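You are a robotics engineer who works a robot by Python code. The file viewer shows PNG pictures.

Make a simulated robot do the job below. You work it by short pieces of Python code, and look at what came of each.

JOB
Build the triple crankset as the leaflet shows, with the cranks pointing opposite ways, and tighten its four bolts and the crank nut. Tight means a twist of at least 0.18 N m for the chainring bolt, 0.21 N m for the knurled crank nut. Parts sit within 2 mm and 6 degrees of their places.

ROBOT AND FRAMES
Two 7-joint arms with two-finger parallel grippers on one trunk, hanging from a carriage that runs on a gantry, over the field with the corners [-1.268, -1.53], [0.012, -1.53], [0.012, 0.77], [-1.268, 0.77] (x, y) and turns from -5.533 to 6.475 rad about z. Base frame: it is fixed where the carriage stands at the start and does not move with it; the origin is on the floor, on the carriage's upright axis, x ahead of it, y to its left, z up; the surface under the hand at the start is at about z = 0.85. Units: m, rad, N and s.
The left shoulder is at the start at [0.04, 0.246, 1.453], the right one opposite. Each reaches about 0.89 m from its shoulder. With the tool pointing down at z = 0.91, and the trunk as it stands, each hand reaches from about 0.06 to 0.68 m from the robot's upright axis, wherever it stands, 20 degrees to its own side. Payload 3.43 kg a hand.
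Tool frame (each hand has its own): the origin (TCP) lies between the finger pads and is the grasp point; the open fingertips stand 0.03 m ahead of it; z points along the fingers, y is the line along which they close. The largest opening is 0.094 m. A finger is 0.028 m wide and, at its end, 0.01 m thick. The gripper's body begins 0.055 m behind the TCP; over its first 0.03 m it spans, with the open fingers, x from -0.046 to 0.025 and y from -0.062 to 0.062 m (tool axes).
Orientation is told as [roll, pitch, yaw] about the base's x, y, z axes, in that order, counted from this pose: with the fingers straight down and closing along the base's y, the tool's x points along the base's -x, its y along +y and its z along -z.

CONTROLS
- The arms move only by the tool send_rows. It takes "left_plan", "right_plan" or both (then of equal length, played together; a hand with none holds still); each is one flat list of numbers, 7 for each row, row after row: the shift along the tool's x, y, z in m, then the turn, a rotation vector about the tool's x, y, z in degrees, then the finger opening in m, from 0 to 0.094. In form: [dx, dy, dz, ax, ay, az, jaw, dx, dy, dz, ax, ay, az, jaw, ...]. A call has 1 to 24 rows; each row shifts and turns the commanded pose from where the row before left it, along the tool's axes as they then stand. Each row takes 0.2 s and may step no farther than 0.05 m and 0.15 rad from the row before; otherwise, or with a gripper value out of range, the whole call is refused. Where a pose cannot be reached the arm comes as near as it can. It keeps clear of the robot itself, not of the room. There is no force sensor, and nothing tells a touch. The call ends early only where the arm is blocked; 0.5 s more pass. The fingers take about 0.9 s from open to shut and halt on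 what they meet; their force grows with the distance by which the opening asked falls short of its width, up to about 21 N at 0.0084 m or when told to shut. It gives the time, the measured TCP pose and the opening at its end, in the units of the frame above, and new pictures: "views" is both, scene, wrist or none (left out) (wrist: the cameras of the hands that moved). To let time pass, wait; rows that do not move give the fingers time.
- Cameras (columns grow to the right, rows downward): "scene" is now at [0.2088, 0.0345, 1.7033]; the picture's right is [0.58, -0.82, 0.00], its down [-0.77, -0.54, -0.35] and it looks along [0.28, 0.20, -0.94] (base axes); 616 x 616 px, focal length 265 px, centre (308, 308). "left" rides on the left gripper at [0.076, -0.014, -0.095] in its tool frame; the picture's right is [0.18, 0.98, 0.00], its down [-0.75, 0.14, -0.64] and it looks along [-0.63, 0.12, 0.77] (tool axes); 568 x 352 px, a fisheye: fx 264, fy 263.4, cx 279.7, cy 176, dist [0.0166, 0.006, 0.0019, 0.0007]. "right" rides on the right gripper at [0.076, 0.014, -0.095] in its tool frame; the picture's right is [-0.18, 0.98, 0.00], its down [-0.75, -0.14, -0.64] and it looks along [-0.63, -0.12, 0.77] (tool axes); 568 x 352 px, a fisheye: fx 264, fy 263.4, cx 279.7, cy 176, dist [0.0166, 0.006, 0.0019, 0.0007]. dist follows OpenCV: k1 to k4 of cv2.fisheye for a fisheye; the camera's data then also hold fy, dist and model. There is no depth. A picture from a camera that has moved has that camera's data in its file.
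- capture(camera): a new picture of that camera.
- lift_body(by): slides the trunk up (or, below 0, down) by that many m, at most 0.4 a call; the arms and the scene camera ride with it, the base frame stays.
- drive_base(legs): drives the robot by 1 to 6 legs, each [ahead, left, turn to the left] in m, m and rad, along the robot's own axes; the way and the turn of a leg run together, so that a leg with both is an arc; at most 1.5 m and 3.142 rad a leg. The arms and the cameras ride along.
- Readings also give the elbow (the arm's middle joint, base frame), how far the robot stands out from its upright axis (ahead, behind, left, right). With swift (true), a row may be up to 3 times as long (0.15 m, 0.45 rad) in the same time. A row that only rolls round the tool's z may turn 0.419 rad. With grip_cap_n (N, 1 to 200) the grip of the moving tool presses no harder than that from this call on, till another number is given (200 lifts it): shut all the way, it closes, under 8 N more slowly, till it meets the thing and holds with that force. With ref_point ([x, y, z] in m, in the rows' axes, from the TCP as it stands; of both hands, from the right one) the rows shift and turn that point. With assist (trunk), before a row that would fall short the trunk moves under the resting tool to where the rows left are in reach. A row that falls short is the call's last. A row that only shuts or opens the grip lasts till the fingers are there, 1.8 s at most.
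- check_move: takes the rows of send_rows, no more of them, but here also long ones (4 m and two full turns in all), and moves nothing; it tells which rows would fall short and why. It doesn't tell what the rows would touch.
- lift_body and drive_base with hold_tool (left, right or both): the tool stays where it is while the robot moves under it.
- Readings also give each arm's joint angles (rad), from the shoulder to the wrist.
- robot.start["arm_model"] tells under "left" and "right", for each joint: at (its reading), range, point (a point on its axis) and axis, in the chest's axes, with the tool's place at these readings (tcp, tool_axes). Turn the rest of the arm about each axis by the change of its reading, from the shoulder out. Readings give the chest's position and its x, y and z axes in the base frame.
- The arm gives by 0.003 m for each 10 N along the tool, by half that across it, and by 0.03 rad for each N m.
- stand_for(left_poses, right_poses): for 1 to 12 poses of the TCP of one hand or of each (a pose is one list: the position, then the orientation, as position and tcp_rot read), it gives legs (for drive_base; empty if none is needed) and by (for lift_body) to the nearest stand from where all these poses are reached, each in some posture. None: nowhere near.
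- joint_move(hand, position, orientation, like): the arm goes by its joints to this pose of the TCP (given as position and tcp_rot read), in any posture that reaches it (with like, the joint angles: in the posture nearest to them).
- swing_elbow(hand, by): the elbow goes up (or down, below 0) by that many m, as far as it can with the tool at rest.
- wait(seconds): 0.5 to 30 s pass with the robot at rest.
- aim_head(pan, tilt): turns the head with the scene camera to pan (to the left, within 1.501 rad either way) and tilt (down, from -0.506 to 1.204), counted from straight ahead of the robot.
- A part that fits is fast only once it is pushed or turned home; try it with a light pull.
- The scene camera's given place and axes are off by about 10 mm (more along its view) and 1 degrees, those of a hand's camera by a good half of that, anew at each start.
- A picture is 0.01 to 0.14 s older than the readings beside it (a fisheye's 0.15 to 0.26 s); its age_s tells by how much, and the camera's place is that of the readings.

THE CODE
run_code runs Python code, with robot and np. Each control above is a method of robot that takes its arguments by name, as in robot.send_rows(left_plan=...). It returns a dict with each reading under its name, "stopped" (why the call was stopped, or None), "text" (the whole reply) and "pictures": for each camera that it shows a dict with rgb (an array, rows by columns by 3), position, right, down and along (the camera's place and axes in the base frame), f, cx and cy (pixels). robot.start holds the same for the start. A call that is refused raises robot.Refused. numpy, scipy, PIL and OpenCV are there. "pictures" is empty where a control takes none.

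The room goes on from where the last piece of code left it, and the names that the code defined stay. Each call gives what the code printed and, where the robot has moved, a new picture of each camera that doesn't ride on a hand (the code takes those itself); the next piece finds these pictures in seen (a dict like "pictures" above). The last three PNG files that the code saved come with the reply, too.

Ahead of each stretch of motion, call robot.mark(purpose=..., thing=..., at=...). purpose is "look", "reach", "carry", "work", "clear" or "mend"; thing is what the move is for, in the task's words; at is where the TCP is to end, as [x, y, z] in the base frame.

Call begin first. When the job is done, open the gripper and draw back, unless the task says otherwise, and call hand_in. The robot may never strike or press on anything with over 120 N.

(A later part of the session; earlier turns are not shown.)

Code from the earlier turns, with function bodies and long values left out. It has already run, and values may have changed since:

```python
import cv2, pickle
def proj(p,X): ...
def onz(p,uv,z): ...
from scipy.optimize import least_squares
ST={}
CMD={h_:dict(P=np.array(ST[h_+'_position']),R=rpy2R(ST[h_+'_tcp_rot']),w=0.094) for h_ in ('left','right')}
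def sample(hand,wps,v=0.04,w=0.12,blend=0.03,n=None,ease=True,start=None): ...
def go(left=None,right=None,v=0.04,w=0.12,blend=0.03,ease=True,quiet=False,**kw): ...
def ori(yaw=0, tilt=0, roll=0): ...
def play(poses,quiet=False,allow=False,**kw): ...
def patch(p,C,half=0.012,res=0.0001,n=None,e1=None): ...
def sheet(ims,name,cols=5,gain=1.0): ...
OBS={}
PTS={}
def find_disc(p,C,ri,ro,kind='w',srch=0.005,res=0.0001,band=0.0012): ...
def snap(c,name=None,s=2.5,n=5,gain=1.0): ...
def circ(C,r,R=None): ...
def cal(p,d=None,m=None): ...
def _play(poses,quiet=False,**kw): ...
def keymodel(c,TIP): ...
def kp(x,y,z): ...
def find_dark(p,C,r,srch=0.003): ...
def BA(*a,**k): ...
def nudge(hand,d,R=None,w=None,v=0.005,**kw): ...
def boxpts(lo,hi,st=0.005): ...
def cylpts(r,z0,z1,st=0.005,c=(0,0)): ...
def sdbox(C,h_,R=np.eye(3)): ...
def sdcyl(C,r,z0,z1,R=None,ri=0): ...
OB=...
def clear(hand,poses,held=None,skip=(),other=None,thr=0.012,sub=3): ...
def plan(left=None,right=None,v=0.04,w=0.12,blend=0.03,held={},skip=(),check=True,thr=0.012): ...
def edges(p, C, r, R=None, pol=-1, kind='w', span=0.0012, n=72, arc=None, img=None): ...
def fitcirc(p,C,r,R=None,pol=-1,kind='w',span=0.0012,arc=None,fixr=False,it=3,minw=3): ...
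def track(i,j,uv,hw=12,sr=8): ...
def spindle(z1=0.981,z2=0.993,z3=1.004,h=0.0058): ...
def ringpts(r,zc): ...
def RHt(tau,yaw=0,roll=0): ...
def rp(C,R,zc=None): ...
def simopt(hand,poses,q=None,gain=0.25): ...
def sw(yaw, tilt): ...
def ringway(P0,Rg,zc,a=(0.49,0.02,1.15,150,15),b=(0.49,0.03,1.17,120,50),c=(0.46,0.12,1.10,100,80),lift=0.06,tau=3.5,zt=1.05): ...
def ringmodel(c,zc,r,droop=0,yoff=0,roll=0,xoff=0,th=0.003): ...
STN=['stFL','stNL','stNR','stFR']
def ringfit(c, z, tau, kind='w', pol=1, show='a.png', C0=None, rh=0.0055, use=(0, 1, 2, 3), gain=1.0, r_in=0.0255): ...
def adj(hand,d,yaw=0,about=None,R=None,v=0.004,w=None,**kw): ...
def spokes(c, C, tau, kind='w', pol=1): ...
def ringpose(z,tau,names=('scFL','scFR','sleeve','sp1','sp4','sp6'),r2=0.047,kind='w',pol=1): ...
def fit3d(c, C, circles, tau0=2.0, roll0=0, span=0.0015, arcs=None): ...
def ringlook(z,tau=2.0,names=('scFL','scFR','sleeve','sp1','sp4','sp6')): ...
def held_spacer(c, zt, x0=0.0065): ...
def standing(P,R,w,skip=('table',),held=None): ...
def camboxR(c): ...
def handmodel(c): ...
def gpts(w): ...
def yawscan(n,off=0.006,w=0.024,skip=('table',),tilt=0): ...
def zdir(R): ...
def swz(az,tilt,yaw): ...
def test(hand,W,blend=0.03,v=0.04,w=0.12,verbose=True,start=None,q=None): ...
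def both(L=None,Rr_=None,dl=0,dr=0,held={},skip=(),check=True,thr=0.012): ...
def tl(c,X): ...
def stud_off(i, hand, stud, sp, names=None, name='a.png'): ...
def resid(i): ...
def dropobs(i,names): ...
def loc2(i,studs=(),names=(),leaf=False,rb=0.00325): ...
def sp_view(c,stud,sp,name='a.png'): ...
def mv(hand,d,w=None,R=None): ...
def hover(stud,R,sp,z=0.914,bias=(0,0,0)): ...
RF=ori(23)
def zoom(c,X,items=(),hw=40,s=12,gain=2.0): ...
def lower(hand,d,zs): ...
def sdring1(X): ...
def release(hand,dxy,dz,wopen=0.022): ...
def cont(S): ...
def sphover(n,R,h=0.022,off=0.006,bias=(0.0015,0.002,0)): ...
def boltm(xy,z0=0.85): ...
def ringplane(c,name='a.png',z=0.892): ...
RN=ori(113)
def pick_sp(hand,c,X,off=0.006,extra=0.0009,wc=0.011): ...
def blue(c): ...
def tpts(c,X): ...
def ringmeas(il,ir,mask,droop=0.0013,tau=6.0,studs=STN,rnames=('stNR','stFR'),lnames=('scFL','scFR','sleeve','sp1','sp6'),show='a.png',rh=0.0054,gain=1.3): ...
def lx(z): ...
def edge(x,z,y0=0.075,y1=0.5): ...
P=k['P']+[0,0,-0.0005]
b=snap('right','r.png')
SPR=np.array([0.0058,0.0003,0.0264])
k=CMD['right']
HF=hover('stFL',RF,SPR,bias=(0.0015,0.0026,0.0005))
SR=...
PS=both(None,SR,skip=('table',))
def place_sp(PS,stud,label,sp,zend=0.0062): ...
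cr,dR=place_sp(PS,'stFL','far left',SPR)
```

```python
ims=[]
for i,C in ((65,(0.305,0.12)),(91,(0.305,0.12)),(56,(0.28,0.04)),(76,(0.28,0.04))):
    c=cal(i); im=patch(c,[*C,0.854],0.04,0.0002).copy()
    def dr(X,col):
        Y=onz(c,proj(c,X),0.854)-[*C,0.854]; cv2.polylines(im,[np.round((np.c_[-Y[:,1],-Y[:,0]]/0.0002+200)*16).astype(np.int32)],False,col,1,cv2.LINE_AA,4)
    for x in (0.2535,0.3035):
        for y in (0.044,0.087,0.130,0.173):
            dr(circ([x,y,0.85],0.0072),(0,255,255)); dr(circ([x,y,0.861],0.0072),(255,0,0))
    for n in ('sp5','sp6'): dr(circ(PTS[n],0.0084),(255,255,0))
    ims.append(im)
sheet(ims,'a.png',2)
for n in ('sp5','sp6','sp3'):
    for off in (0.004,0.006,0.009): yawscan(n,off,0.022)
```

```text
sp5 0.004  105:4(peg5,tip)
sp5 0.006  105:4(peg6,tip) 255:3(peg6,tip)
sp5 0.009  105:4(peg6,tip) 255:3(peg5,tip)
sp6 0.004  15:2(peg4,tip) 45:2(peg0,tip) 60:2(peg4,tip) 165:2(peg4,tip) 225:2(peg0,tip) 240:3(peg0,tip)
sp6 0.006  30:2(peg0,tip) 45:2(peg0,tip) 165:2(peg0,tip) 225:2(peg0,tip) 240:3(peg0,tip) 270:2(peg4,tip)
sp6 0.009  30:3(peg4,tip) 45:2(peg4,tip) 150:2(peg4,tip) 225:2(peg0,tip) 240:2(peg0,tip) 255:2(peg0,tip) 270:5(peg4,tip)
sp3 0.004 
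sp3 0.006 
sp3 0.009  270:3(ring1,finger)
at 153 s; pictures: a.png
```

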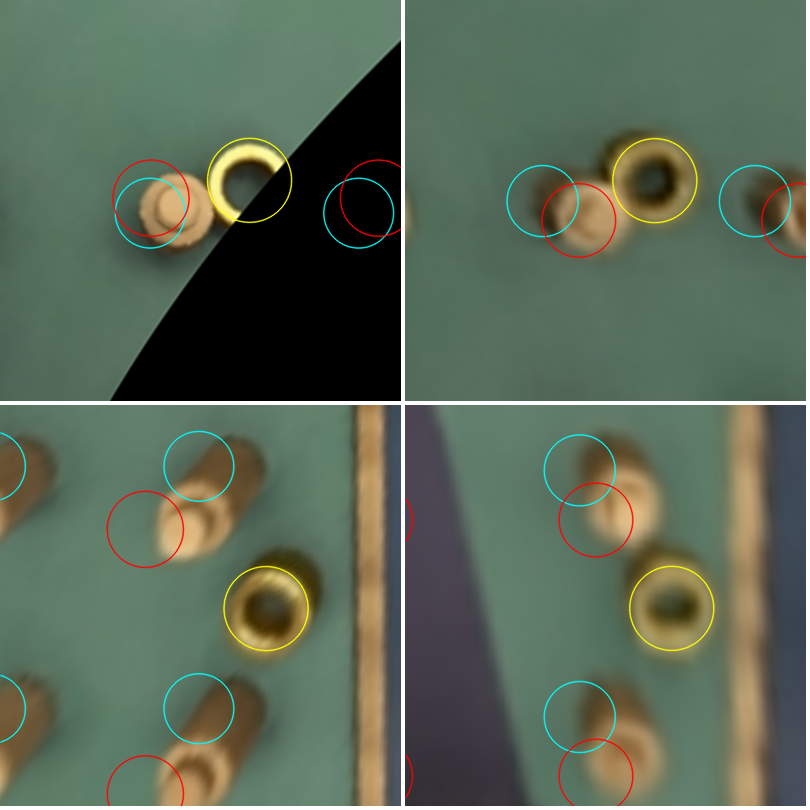

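```python
def wood(c):
    q=dict(c); im=c['rgb'].astype(np.float32); g=np.clip(im[...,0]*1.2-im[...,1]*0.4,0,255); q['rgb']=np.repeat(g[...,None],3,2).astype(np.uint8); return q
guess={'p7':(0.303,0.169),'p6':(0.303,0.125),'p5':(0.303,0.081),'p4':(0.303,0.038),'p3':(0.2535,0.169),'p2':(0.2535,0.125),'p1':(0.2535,0.081),'p0':(0.2535,0.038)}
vis={'p7':(63,65,91,50,74,53),'p6':(63,65,91,50,74,54),'p5':(91,50,74,54,56),'p4':(91,50,54,56,76,78),'p3':(63,65,91,50,74,53),'p2':(91,50,74,54,56),'p1':(91,50,74,54,56),'p0':(91,50,54,56,76,78)}
PEG={}; ims=[]
for n,g in guess.items():
    X=np.r_[g,0.858]
    for it in range(2):
        obs=[]
        for i in vis[n]:
            c=cal(i); f=find_disc(wood(c),X,0,0.007,'w',0.004)
            if f: obs.append((c,f[1]))
        s=least_squares(lambda X:np.concatenate([proj(c,X)[0]-uv for c,uv in obs]),X,x_scale=1e-3,loss='soft_l1',f_scale=0.3); X=s.x
    PEG[n]=X; print(n,np.round(X,4),np.round(np.abs(s.fun).max(),2))
for i,n in ((65,'p7'),(65,'p6'),(56,'p4'),(56,'p0'),(53,'p7'),(74,'p6')):
    X=PEG[n]; ims.append(zoom(cal(i),X,[(circ([*X[:2],0.85],0.007),(0,255,255)),(circ([*X[:2],0.860],0.007),(255,0,0)),(circ([*X[:2],0.864],0.004),(0,0,255)),(circ(PTS['sp5'],0.0084),(255,255,0)),(circ(PTS['sp6'],0.0084),(255,255,0))],70,7,1.2))
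sheet(ims,'a.png',3)
```

```text
p7 [0.3025 0.1691 0.8578] 0.63
p6 [0.3026 0.1251 0.8572] 1.38
p5 [0.303  0.0813 0.8579] 1.14
p4 [0.3033 0.0372 0.8587] 1.02
p3 [0.2522 0.1689 0.8581] 1.6
p2 [0.2535 0.1248 0.8582] 0.22
p1 [0.2531 0.0809 0.8577] 0.48
p0 [0.2533 0.0374 0.8583] 0.74
at 153 s; pictures: a.png
```

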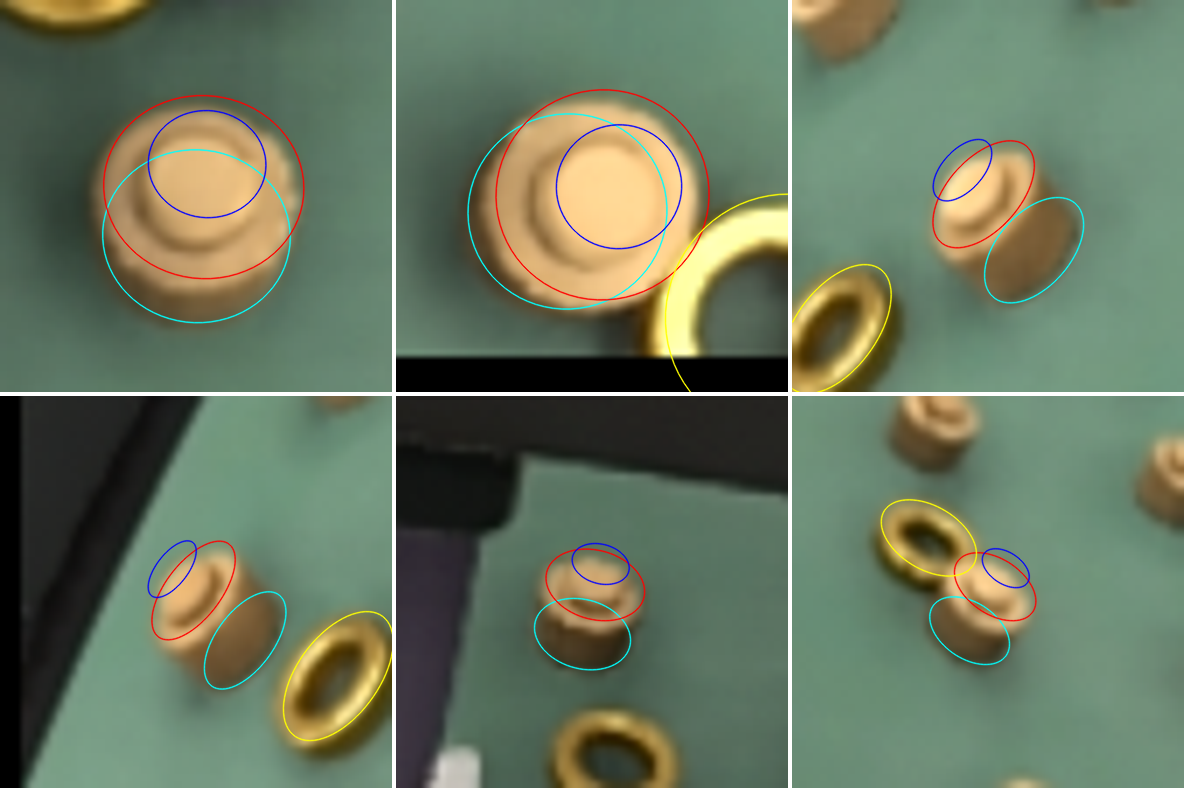

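```python
for j,(x,y) in enumerate([(x,y) for x in (0.2531,0.303) for y in (0.0373,0.0812,0.125,0.169)]): OB['peg%d'%j]=sdcyl(np.array([x,y,0]),0.0072,0.85,0.861)
obs=[]
for i in (91,50,74,54,56):
    c=cal(i); f=find_disc(c,PTS['sp5'],0.0056,0.0084,'brass',0.003); print(i,np.round(f[0],4))
PTS['sp5']=np.array([0.3087,0.1104,0.8541])
def yawscan2(n,off,w,rng):
    s=''
    for yw in rng:
        R=ori(yw); b=standing(np.r_[PTS[n][:2],0.8503]-R@[off,0,0.03],R,w)
        if b[0]>0.001: s+=f' {yw}:{b[0]*1000:.1f}({b[1]})'
    print(n,off,s)
for off in (0.0045,0.007):
    yawscan2('sp5',off,0.023,range(90,135,5)); yawscan2('sp6',off,0.023,range(0,300,10))
for off in (0.006,0.008,0.010): yawscan2('sp3',off,0.022,range(240,300,4))
```

```text
91 [0.3089 0.1109 0.8541]
50 [0.3089 0.1105 0.8541]
74 [0.3093 0.1115 0.8541]
54 [0.3091 0.1104 0.8541]
56 [0.3084 0.1092 0.8541]
sp5 0.0045  100:1.3(peg6) 105:2.6(peg6) 110:3.9(peg6) 115:3.3(peg6) 120:2.0(peg6)
sp6 0.0045  10:1.1(peg4) 20:4.6(peg0) 160:1.7(peg4) 170:3.8(peg0)
sp5 0.007  100:1.3(peg6) 105:2.6(peg6) 110:4.0(peg6) 115:3.3(peg6) 120:2.0(peg6)
sp6 0.007  20:3.5(peg4) 30:2.8(peg4) 160:4.2(peg4) 170:1.8(peg0)
sp3 0.006  264:1.5(ring1)
sp3 0.008  264:2.5(rackB) 268:2.7(ring1) 272:1.8(ring1)
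sp3 0.01  268:2.3(rackB) 272:3.8(rackB) 276:2.5(ring1)
at 153 s; pictures: none, as the robot has not moved
```

```python
def let_go(hand,wopen=0.022,dz=0.0):
    c=CMD[hand]; P=c['P']+[0,0,-dz]
    return ([(P,c['R'],c['w'])] if dz else [])+[(P,c['R'],wopen),(P+[0,0,0.008],c['R'],wopen)]
rel=let_go('right'); k=CMD['right']
R5=ori(111); H5=sphover('sp5',R5,h=0.021,off=0.005,bias=(0.001,0.001,0.0005))
SR=rel+sample('right',[(rel[-1][0]+[0,0,0.09],k['R']),(rel[-1][0]+[-0.015,-0.02,0.135],ori(34)),((H5[0]+0.025,H5[1]+0.03,1.04),ori(100),0.023),(H5+[0,0,0.05],R5),(H5,R5)],0.04,0.14,0.04,start=cont(rel))
PS=both(None,SR,skip=('table',))
robot.mark(purpose='reach',thing='sixth spacer (after letting go of the fifth)',at=[float(x) for x in H5])
r=play(PS)
b=snap('right','r.png'); cr=loc2(b['id'],[],['sp6'])
f=find_disc(cr,PTS['sp5'],0.0056,0.0084,'brass',0.006); print('tool',tl(cr,f[0])*1000, cr['P'],f[0],fitcirc(cr,f[0],0.0083,None,-1,'brass',0.001)[1])
```

```text
right 19 rows; near: {'spindle': (0.0045, 'housing', 1), 'hub': (0.0079, 'tip', 2), 'stFL': (0.0015, 'tip', 1), 'spider45': (0.0079, 'tip', 1), 'thread': (0.0084, 'cam', 1), 'ring1': (0.0059, 'tip', 1), 'ring2': (-0.0011, 'tip', 1), 'peg6': (0.0103, 'tip', 19)}
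every row is in reach
right t 158.0 P [0.3097, 0.1151, 0.9009] w 0.0232 err mm [3.8 1.  0.1] deg [-0.12 -0.17  0.15] q [1.44, 0.679, -2.203, 2.086, -0.967, -0.424, 0.939] cz 1.3755
shot 97 right
loc 97 1 rms 0.07 max 0.07 sp6 d [ 0.5  0.1 -0.2  0.1 -0.2  0.2] true-cmd [4.7 1.7 0. ] [-1.1 -2.8  3.6]
{'sp6': [-0.07, -0.01]}
tool [ 5.8413  4.537  46.7128] [0.3106 0.1157 0.9008] [0.3086 0.1086 0.8541] 0.00822074270738398
at 158 s; pictures: scene, r.png
```

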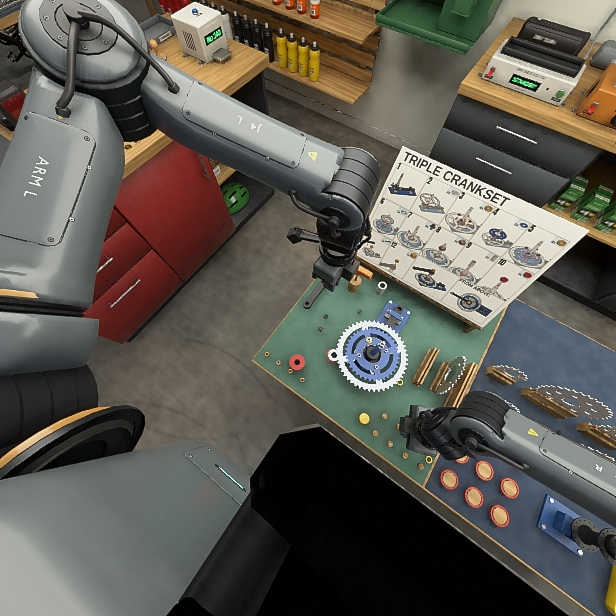

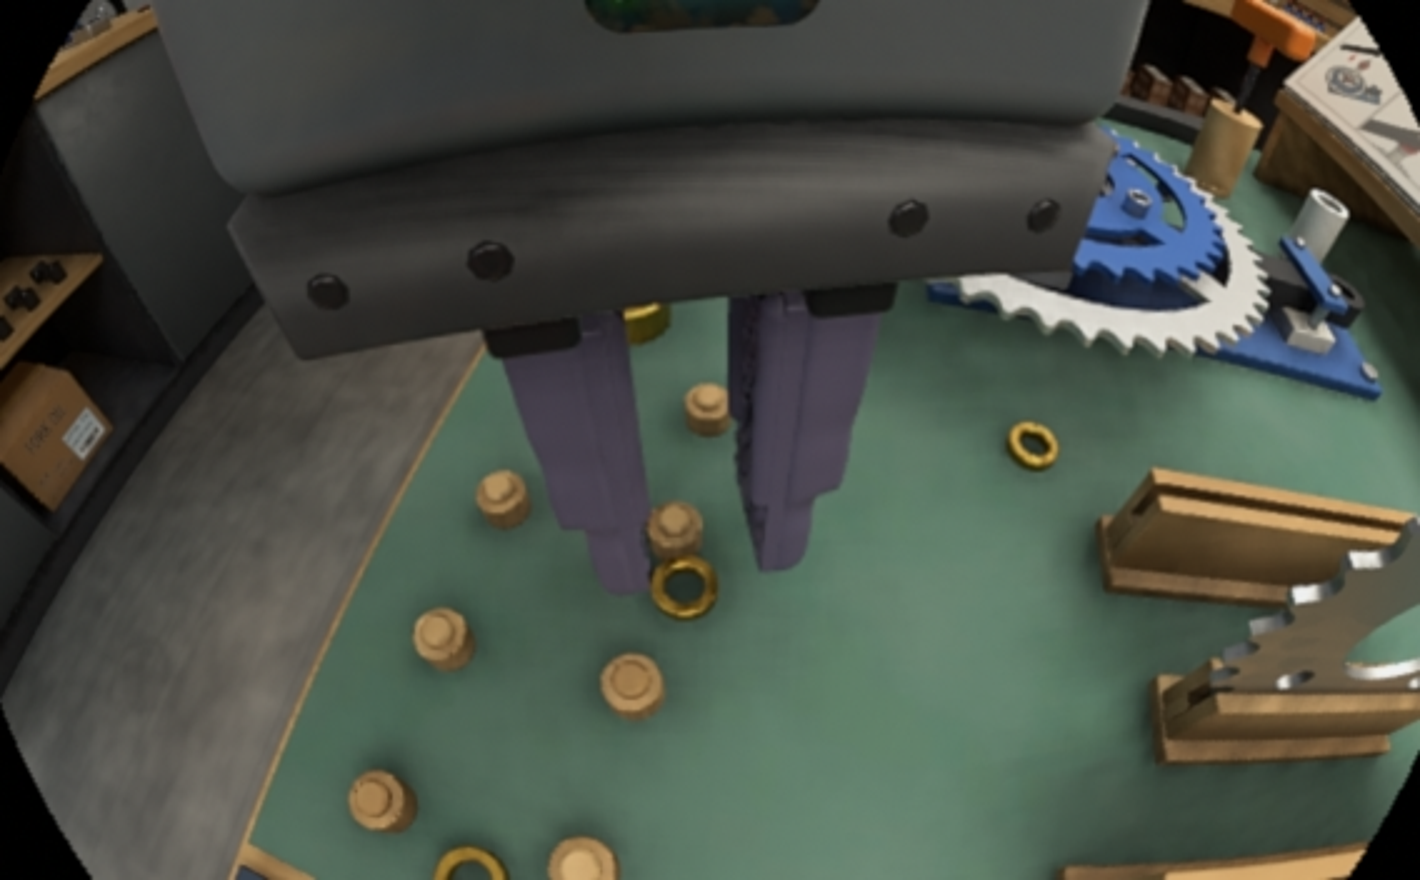

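```python
cr=loc2(97,[],['sp3','sp5','scFR'])
f=find_disc(cr,PTS['sp5'],0.0056,0.0084,'brass',0.006); g=find_disc(wood(cr),[0.303,0.125,0.858],0,0.007,'w',0.004); print('sp',tl(cr,f[0])*1000,'peg',tl(cr,g[0])*1000,cr['P'])
d=cr['R']@(tl(cr,f[0])-[0.005,0.0005,0.0262]); k=CMD['right']; P=k['P']+d*[0.85,0.85,1]; print(d)
robot.mark(purpose='reach',thing='sixth spacer',at=[float(x) for x in P])
r=go(right=[(k['P']+d*[0.85,0.85,0.35],None,None),(P,None,None)],v=0.008,blend=0.002)
b=snap('right','r.png'); cr=loc2(b['id'],[],['sp3','sp5','scFR'])
f=find_disc(cr,PTS['sp5'],0.0056,0.0084,'brass',0.006); g=find_disc(wood(cr),[0.303,0.125,0.858],0,0.007,'w',0.004); print('sp',tl(cr,f[0])*1000,'peg',tl(cr,g[0])*1000,cr['P'])
```

```text
fail scFR 97
loc 97 2 rms 0.69 max 0.94 sp3 d [ 0.9  1.   1.3  0.5 -0.6 -0.6] true-cmd [5.1 2.6 1.5] [-0.8 -3.2  2.8]
{'sp3': [-0.94, 0.07], 'sp5': [0.07, 0.26]}
sp [ 5.1173  4.5131 48.1756] peg [-11.0107   4.3277  44.2453] [0.311  0.1167 0.9023]
[-0.0036 -0.0016 -0.022 ]
right t 159.0 P [0.3047, 0.1146, 0.8795] w 0.023 err mm [1.9 1.9 0.7] deg [-0.15  0.07  0.04] q [1.351, 0.695, -2.157, 2.042, -0.967, -0.466, 0.887] cz 1.3758
shot 98 right
fail scFR 98
loc 98 2 rms 0.56 max 0.70 sp3 d [-0.2  0.3  1.3  0.3 -0.4 -0.7] true-cmd [2.3 2.1 2.7] [-1.3 -0.1  1.3]
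{'sp3': [-0.7, 0.04], 'sp5': [0.3, 0.19]}
sp [ 5.5077 -1.9098 27.4052] peg [-11.3513  -1.8814  23.4843] [0.3051 0.1148 0.8815]
at 159 s; pictures: scene, r.png
```

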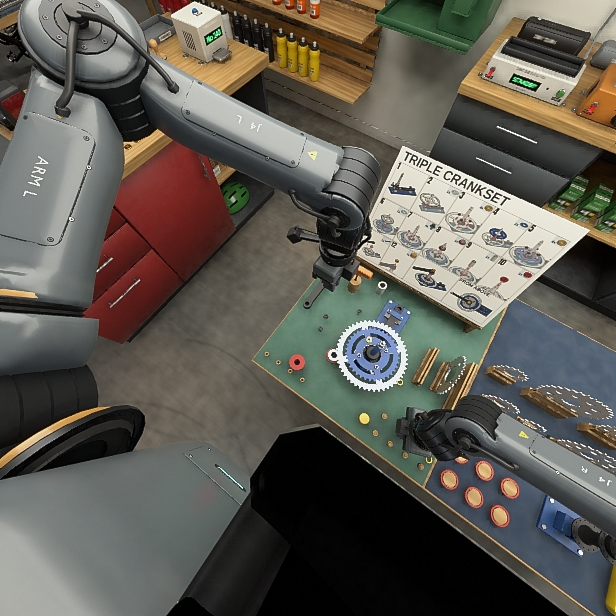

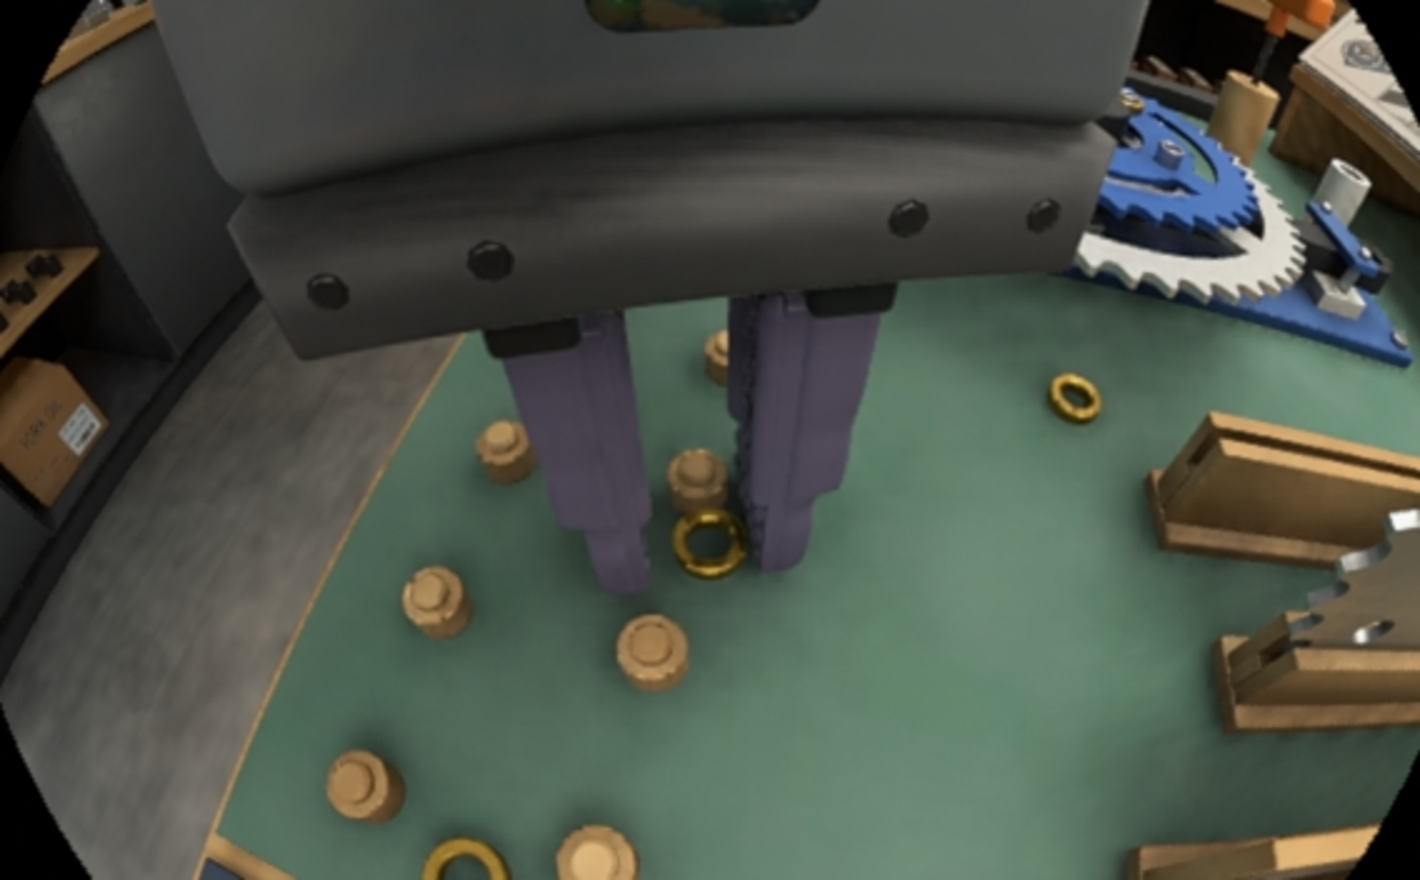

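```python
k=CMD['right']; P=k['P']+cr['R']@np.array([0,-0.0017,0.0003])
robot.mark(purpose='reach',thing='sixth spacer: grip',at=[float(x) for x in P])
r=play({'right':[(P,k['R'],0.023),(P,k['R'],0.023),(P,k['R'],0.011)]})
b=snap('right','r.png'); cr=loc2(b['id'],[],['sp3']); print(cr['P']); SPR=held_spacer(cr,0.0265,0.0055)
g=find_disc(wood(cr),[0.303,0.125,0.858],0,0.007,'w',0.004); print('peg',tl(cr,g[0])*1000)
```

```text
right t 160.1 P [0.3072, 0.1151, 0.88] w 0.016 err mm [2.8 1.8 1.5] deg [-0.02  0.05  0.21] q [1.353, 0.691, -2.154, 2.037, -0.969, -0.457, 0.887] cz 1.3757
shot 99 right
loc 99 1 rms 0.17 max 0.17 sp3 d [ 0.5 -0.6 -0.3 -0.2  0.1 -0.5] true-cmd [3.3 1.5 1.4] [-1.2  1.   3. ]
{'sp3': [-0.09, -0.14]}
[0.3077 0.1148 0.88  ]
disc [ 4.69  0.46 26.5 ] inner [ 4.95  0.05 26.5 ] 6.22 outer [ 4.43  0.29 26.5 ] 8.13
peg [-12.6025   0.1242  21.943 ]
at 160 s; pictures: scene, r.png
```

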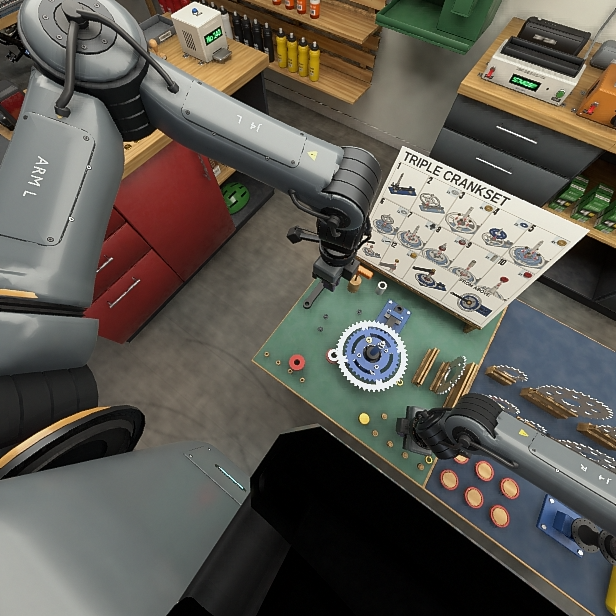

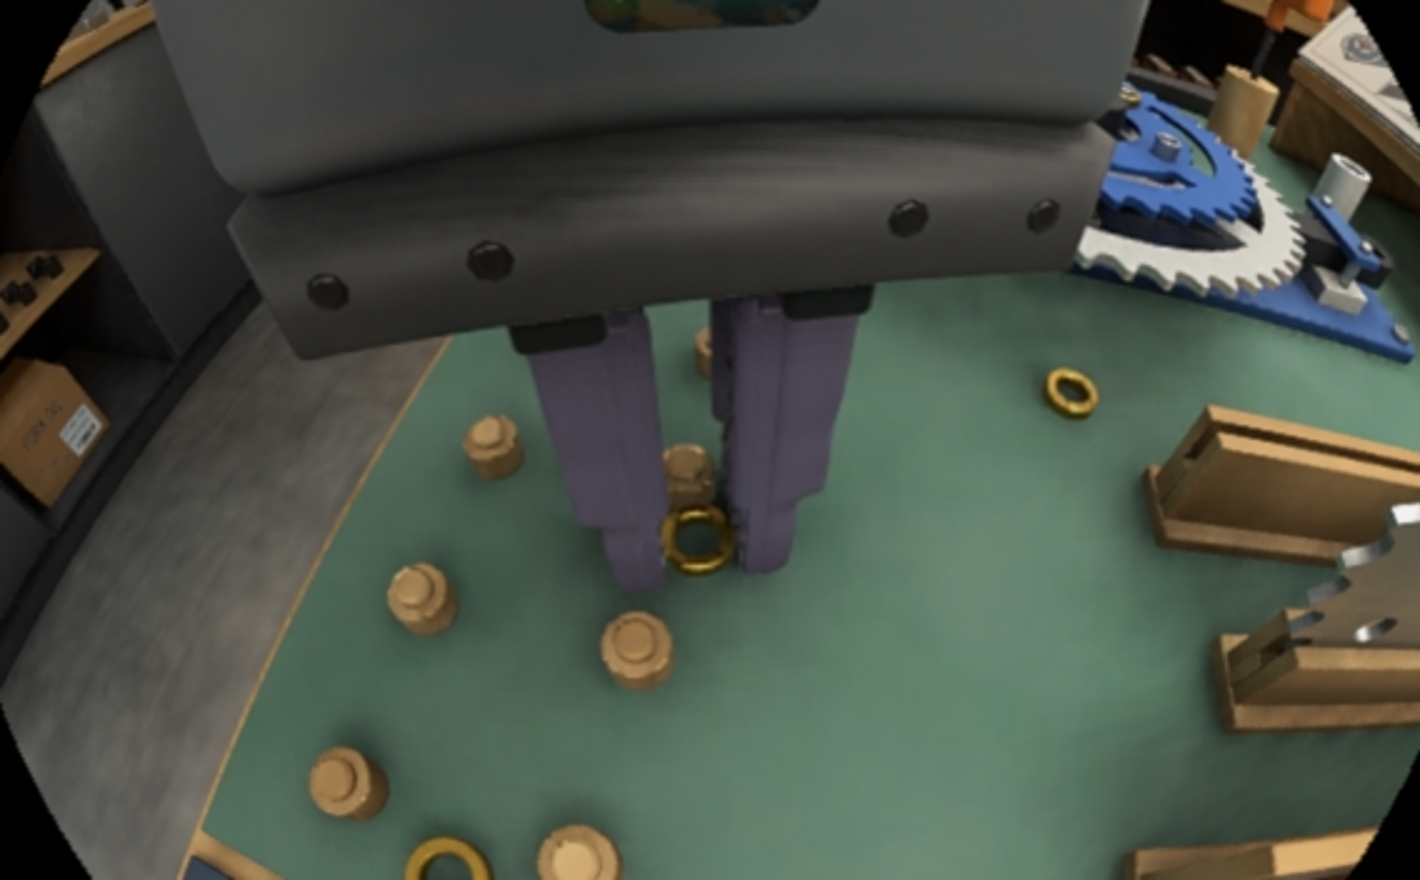

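```python
SPR=np.array([0.0047,0.00035,0.0262]); k=CMD['right']; HN=hover('stNL',RN,SPR,bias=(0.0003,0.0018,0.001))
lift=[(k['P']+k['R']@np.array([a_,0,-z]),k['R'],k['w']) for a_,z in ((0.001,0.006),(0.002,0.022))]
SR=lift+sample('right',[(k['P']+[0.003,0.005,0.06],k['R']),((0.345,0.245,1.02),ori(112)),(HN+[-0.009,0.0,0.085],RN),(HN+[0,0,0.045],RN),(HN,RN)],0.04,0.13,0.04,start=cont(lift))
PS=both(None,SR,skip=('table',))
```

```text
right 12 rows; near: {'peg5': (0.007, 'tip', 2), 'peg6': (-0.0046, 'tip', 1), 'thread': (0.0083, 'housing', 12), 'spindle': (0.005, 'rail', 12), 'hub': (0.0073, 'tip', 12), 'stNL': (0.0012, 'tip', 12), 'ring2': (0.0094, 'tip', 12)}
every row is in reach
at 160 s; pictures: scene
```

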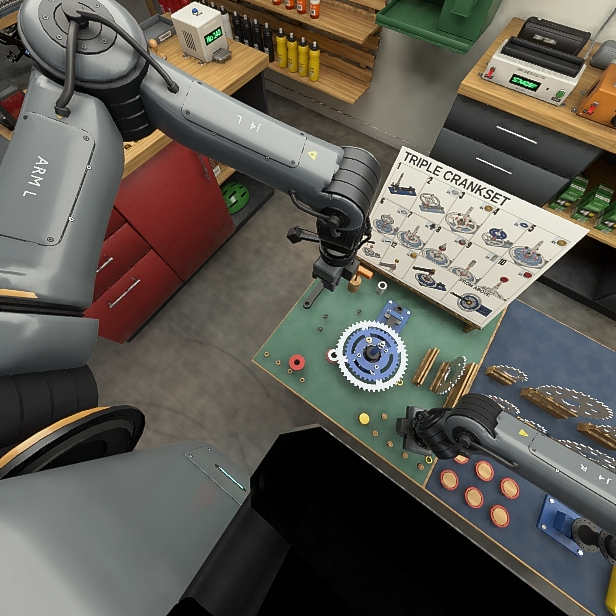

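```python
robot.mark(purpose='carry',thing='spacer onto the near left stud',at=[float(x) for x in HN-[0,0,0.009]])
r=play(PS)
b=snap('right','r.png'); cr=loc2(b['id'],['stFL','stNR','stFR'],[]); held_spacer(cr,SPR[2],SPR[0]); dR=sp_view(cr,'stNL',SPR)
```

```text
right t 163.0 P [0.3903, 0.3155, 0.9422] w 0.0159 err mm [1.6 2.1 3. ] deg [ 0.14 -0.19 -0.07] q [1.477, 0.11, -1.997, 1.662, -1.14, -0.138, 1.147] cz 1.3759
shot 100 right
loc 100 3 rms 0.17 max 0.20 stFL d [ 0.2 -1.  -0.2 -0.4  0.1 -0.1] true-cmd [1.6 1.1 3.3] [ 1.9 -4.5 -1.6]
{'stFL': [-0.04, -0.2], 'stNR': [0.13, -0.05], 'stFR': [-0.1, 0.15]}
disc [ 4.52  0.45 26.2 ] inner [ 5.1   0.12 26.2 ] 6.31 outer [ 3.91 -0.37 26.2 ] 8.7
stud - spacer mm [-1.44  0.63 -9.3 ]
at 163 s; pictures: scene, r.png, a.png
```

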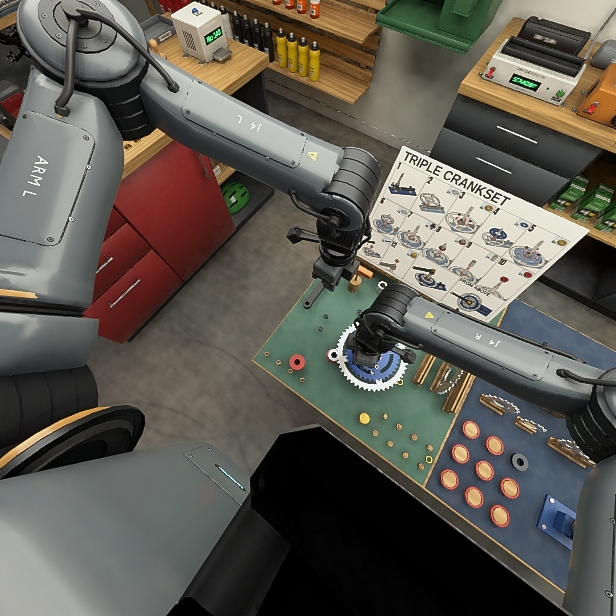

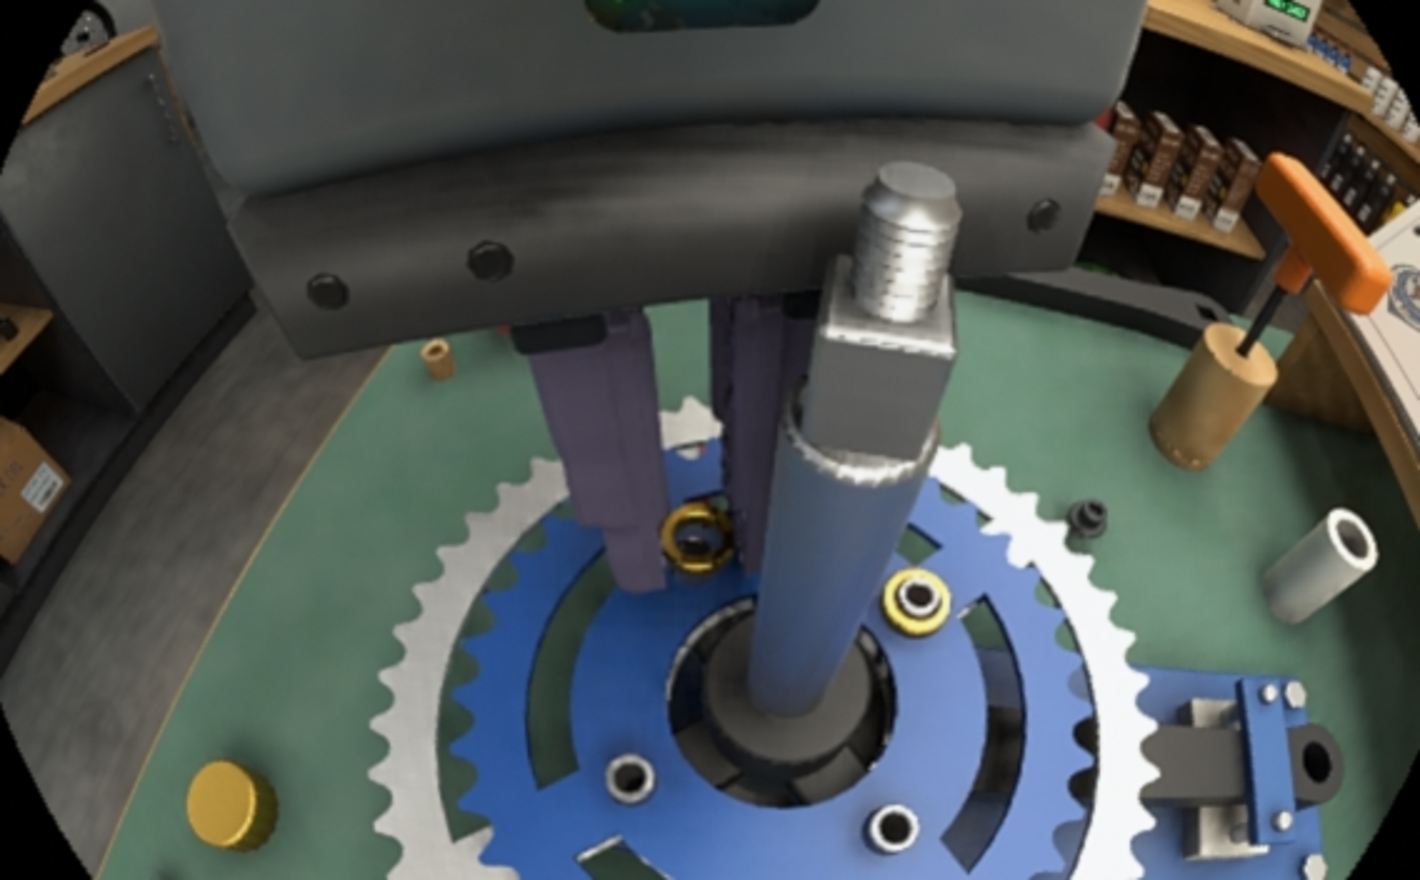

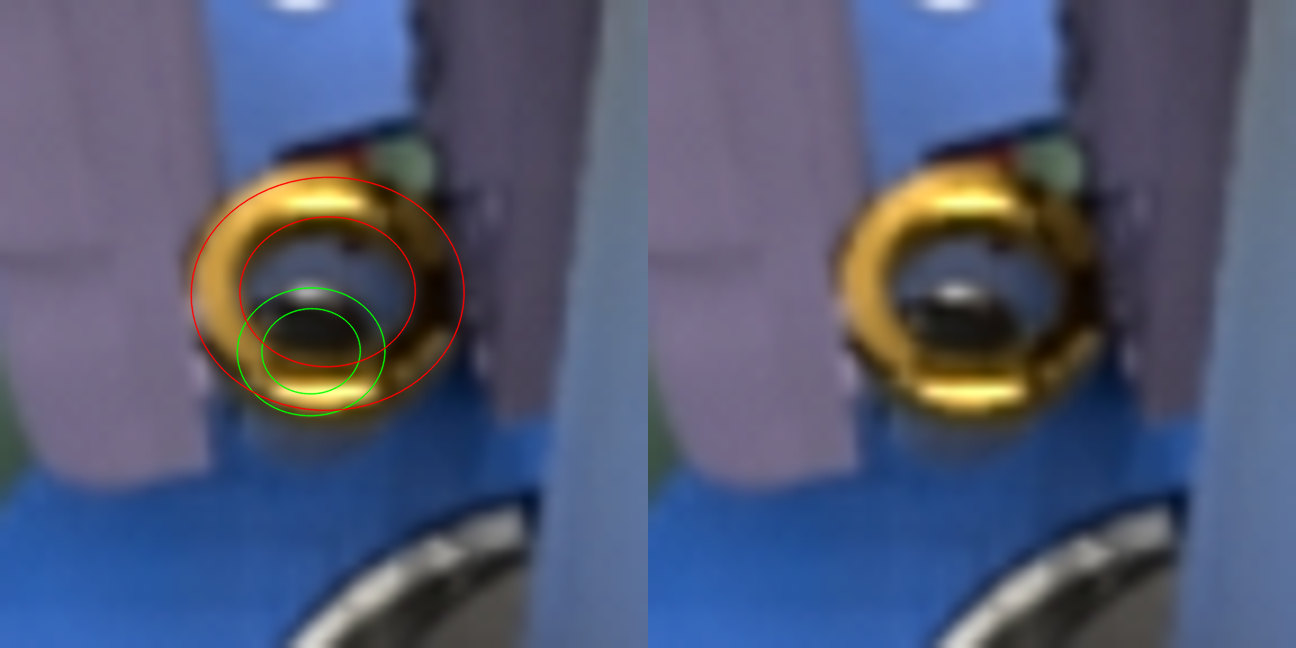

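```python
SPR=np.array([0.00415,0.00045,0.0262]); d=PTS['stNL']-(cr['P']+cr['R']@SPR); gap=-d[2]-0.004; print(d)
play({'right':lower('right',d*0.8,[-0.0005,-(gap-0.002),-(gap-0.0005),-(gap+0.001),-(gap+0.0035),-(gap+0.006)])})
b=snap('right'); cr=loc2(b['id'],['stFL','stNR','stFR'],[]); d=sp_view(cr,'stNL',SPR)
```

```text
[-0.0011  0.0002 -0.0093]
right t 164.4 P [0.3881, 0.3159, 0.9314] w 0.0159 err mm [0.3 2.3 3.5] deg [ 0.1  -0.08 -0.07] q [1.454, 0.103, -2.009, 1.642, -1.127, -0.15, 1.136] cz 1.376
shot 101 right
loc 101 3 rms 0.16 max 0.18 stFR d [ 0.4 -1.1 -0.9 -0.2  0.1  0.7] true-cmd [0.9 0.8 3.1] [ 0.4 -3.3 -1.9]
{'stFL': [0.11, -0.14], 'stNR': [0.01, -0.12], 'stFR': [-0.1, 0.15]}
stud - spacer mm [0.53 0.37 2.21]
at 164 s; pictures: scene, a.png
```

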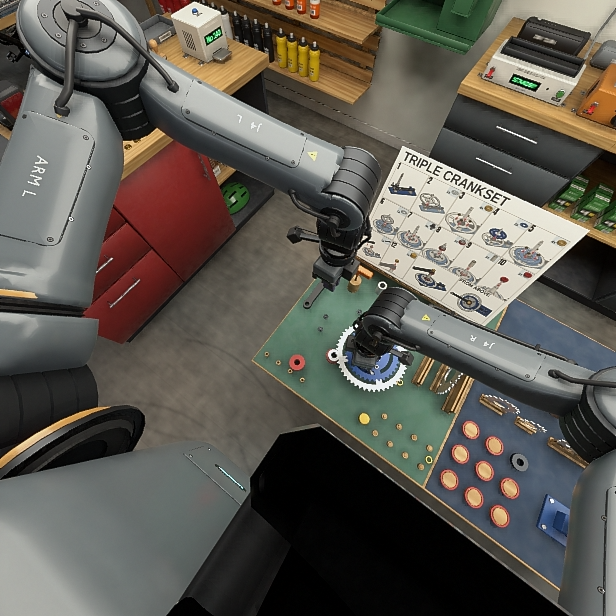

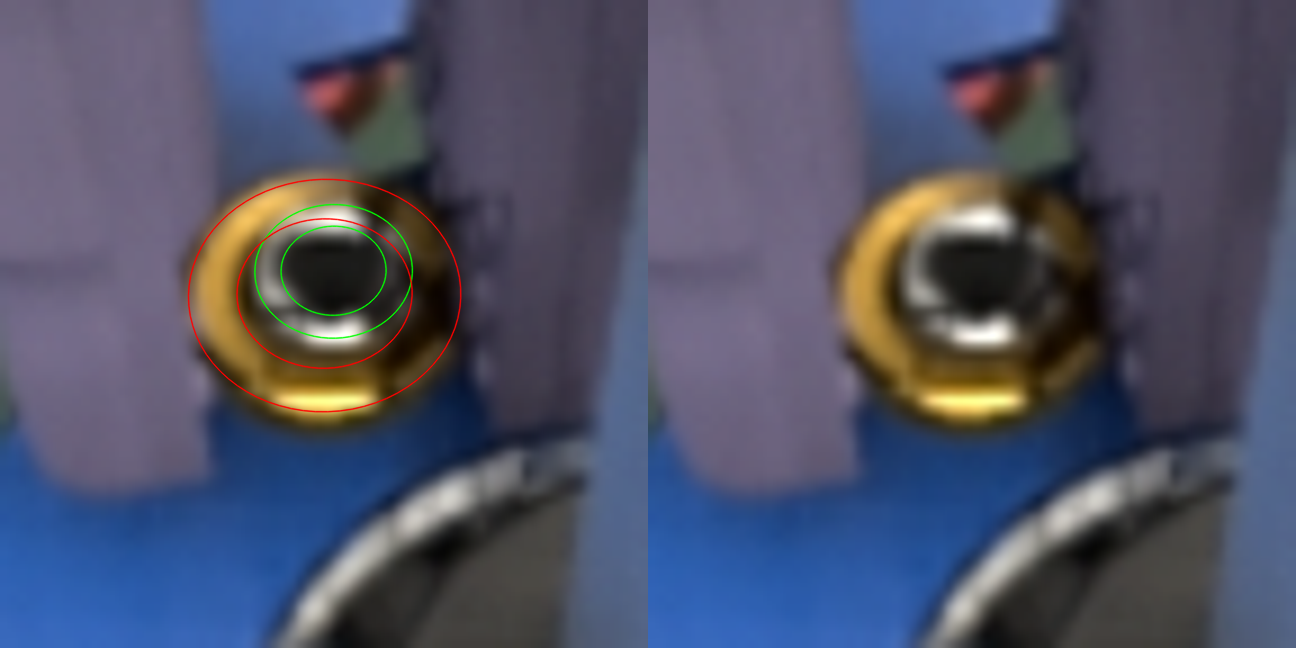

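```python
rel=let_go('right'); k=CMD['right']
R6_=ori(165); H6=sphover('sp6',R6_,h=0.021,off=0.0055,bias=(0.002,0.0015,0.001))
SR=rel+sample('right',[(rel[-1][0]+[-0.001,0,0.06],k['R']),(rel[-1][0]+[-0.03,-0.02,0.125],ori(118)),((H6[0]+0.015,H6[1]+0.05,1.01),ori(158),0.023),(H6+[0,0,0.045],R6_),(H6,R6_)],0.04,0.14,0.04,start=cont(rel))
SR+= [SR[-1]]*0
PS=both(None,SR,skip=('table',))
robot.mark(purpose='reach',thing='seventh spacer (after letting go of the sixth)',at=[float(x) for x in H6])
r=play(PS)
b=snap('right','r.png'); cr=cal(b['id']); print(cr['P']-CMD['right']['P'])
f=find_disc(cr,PTS['sp6'],0.0056,0.0084,'brass',0.008); print('tool',tl(cr,f[0])*1000, cr['P'],f[0],fitcirc(cr,f[0],0.0083,None,-1,'brass',0.001)[1])
```

```text
right 15 rows; near: {'spindle': (0.0043, 'housing', 1), 'hub': (0.0078, 'tip', 2), 'stNL': (0.0013, 'tip', 1), 'spider135': (0.0079, 'tip', 1), 'thread': (0.0084, 'cam', 1), 'ring1': (0.0059, 'tip', 1), 'ring2': (-0.0011, 'tip', 1), 'peg0': (0.0096, 'tip', 15), 'peg4': (0.011, 'tip', 15)}
every row is in reach
right t 168.6 P [0.2725, 0.0295, 0.9012] w 0.0228 err mm [0.3 2.8 0.9] deg [ 0.24 -0.    0.07] q [1.377, 1.049, -2.162, 2.196, -0.96, -0.497, -0.291] cz 1.3703
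shot 102 right
[0.001  0.0035 0.0018]
tool [ 6.0872  1.6115 48.0045] [0.2732 0.0302 0.9021] [0.2787 0.0273 0.8541] 0.008468701933578956
at 169 s; pictures: scene, r.png
```

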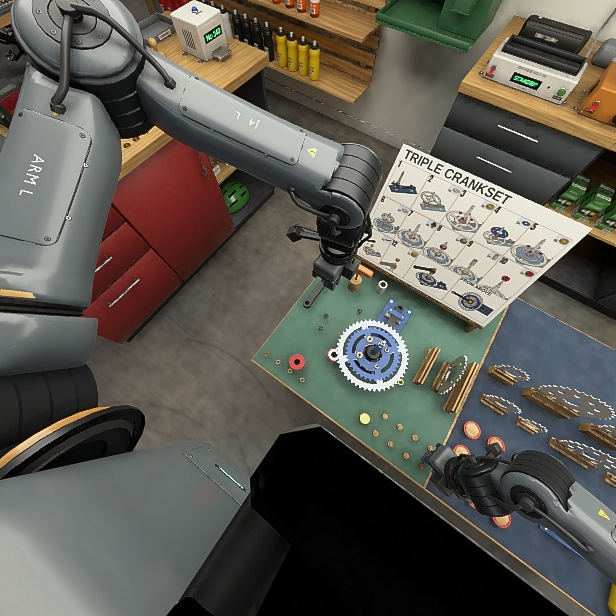

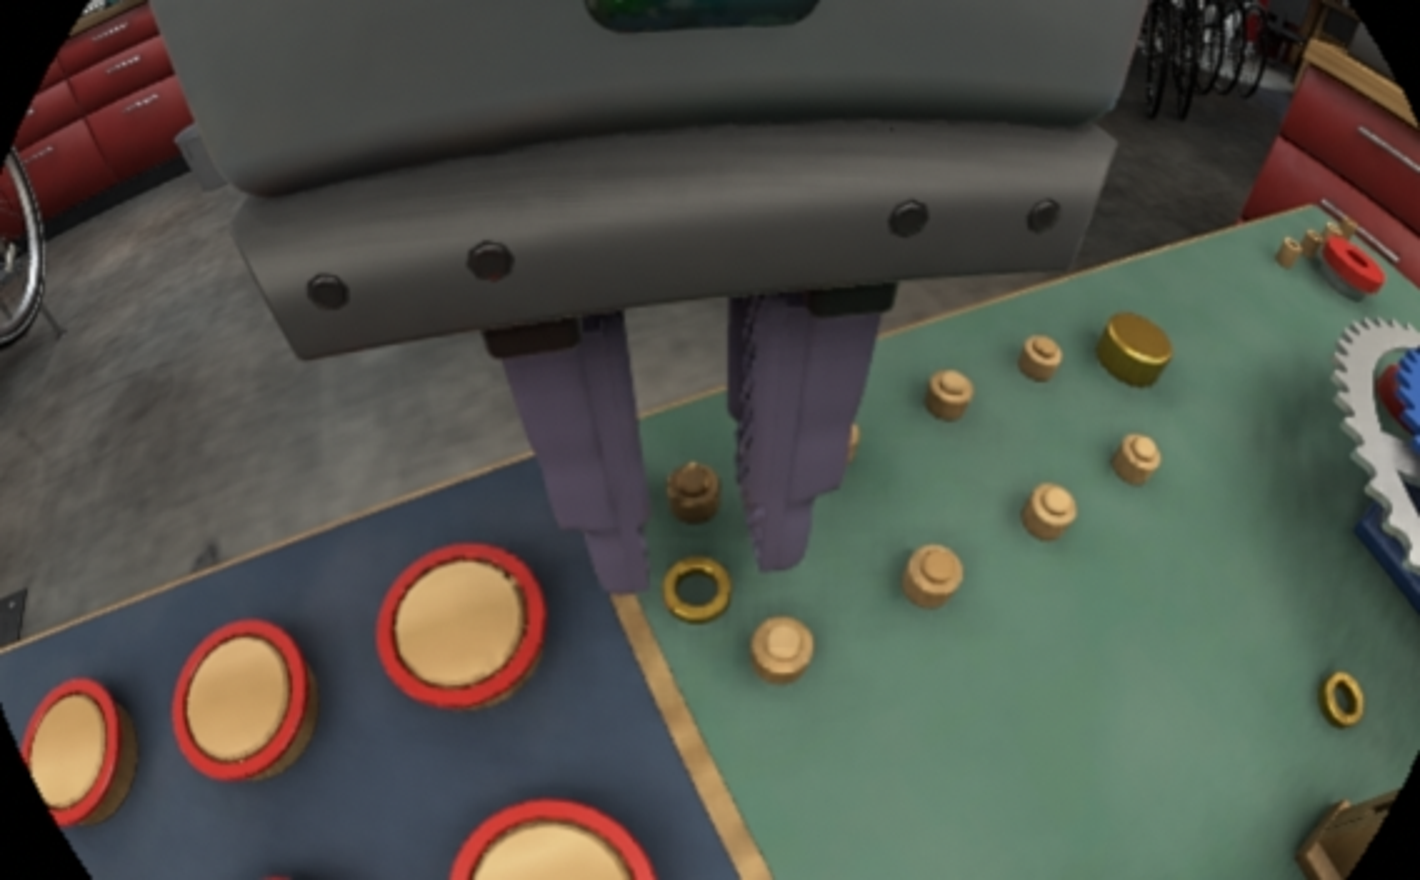

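```python
d=cr['R']@((tl(cr,f[0])-[0.0058,0.0003,0.0262])*[0.8,0.6,1]); k=CMD['right']; P=k['P']+d+[0,0,-0.0002]
S=sample('right',[(P,k['R'])],0.012)+[(P,k['R'],k['w']),(P,k['R'],0.011)]
robot.mark(purpose='reach',thing='seventh spacer: grip',at=[float(x) for x in P])
r=play({'right':S})
b=snap('right','r.png'); cr=loc2(b['id'],[],['sp3']); print(cr['P']); SPR=held_spacer(cr,0.0262,0.006)
```

```text
right t 170.3 P [0.273, 0.029, 0.8811] w 0.0156 err mm [0.8 3.  2.8] deg [ 0.24 -0.   -0.05] q [1.33, 1.03, -2.169, 2.143, -0.904, -0.511, -0.335] cz 1.3703
shot 103 right
loc 103 1 rms 0.12 max 0.12 sp3 d [ 0.1 -0.4 -0.5 -0.5  0.4 -0.4] true-cmd [1.3 2.6 2.9] [ 4.7 -0.1 -1.2]
{'sp3': [0.09, -0.09]}
[0.2736 0.0286 0.8812]
disc [ 6.12  0.61 26.2 ] inner [ 6.15  0.74 26.2 ] 5.28 outer [ 5.98  0.61 26.2 ] 8.35
at 170 s; pictures: scene, r.png
```

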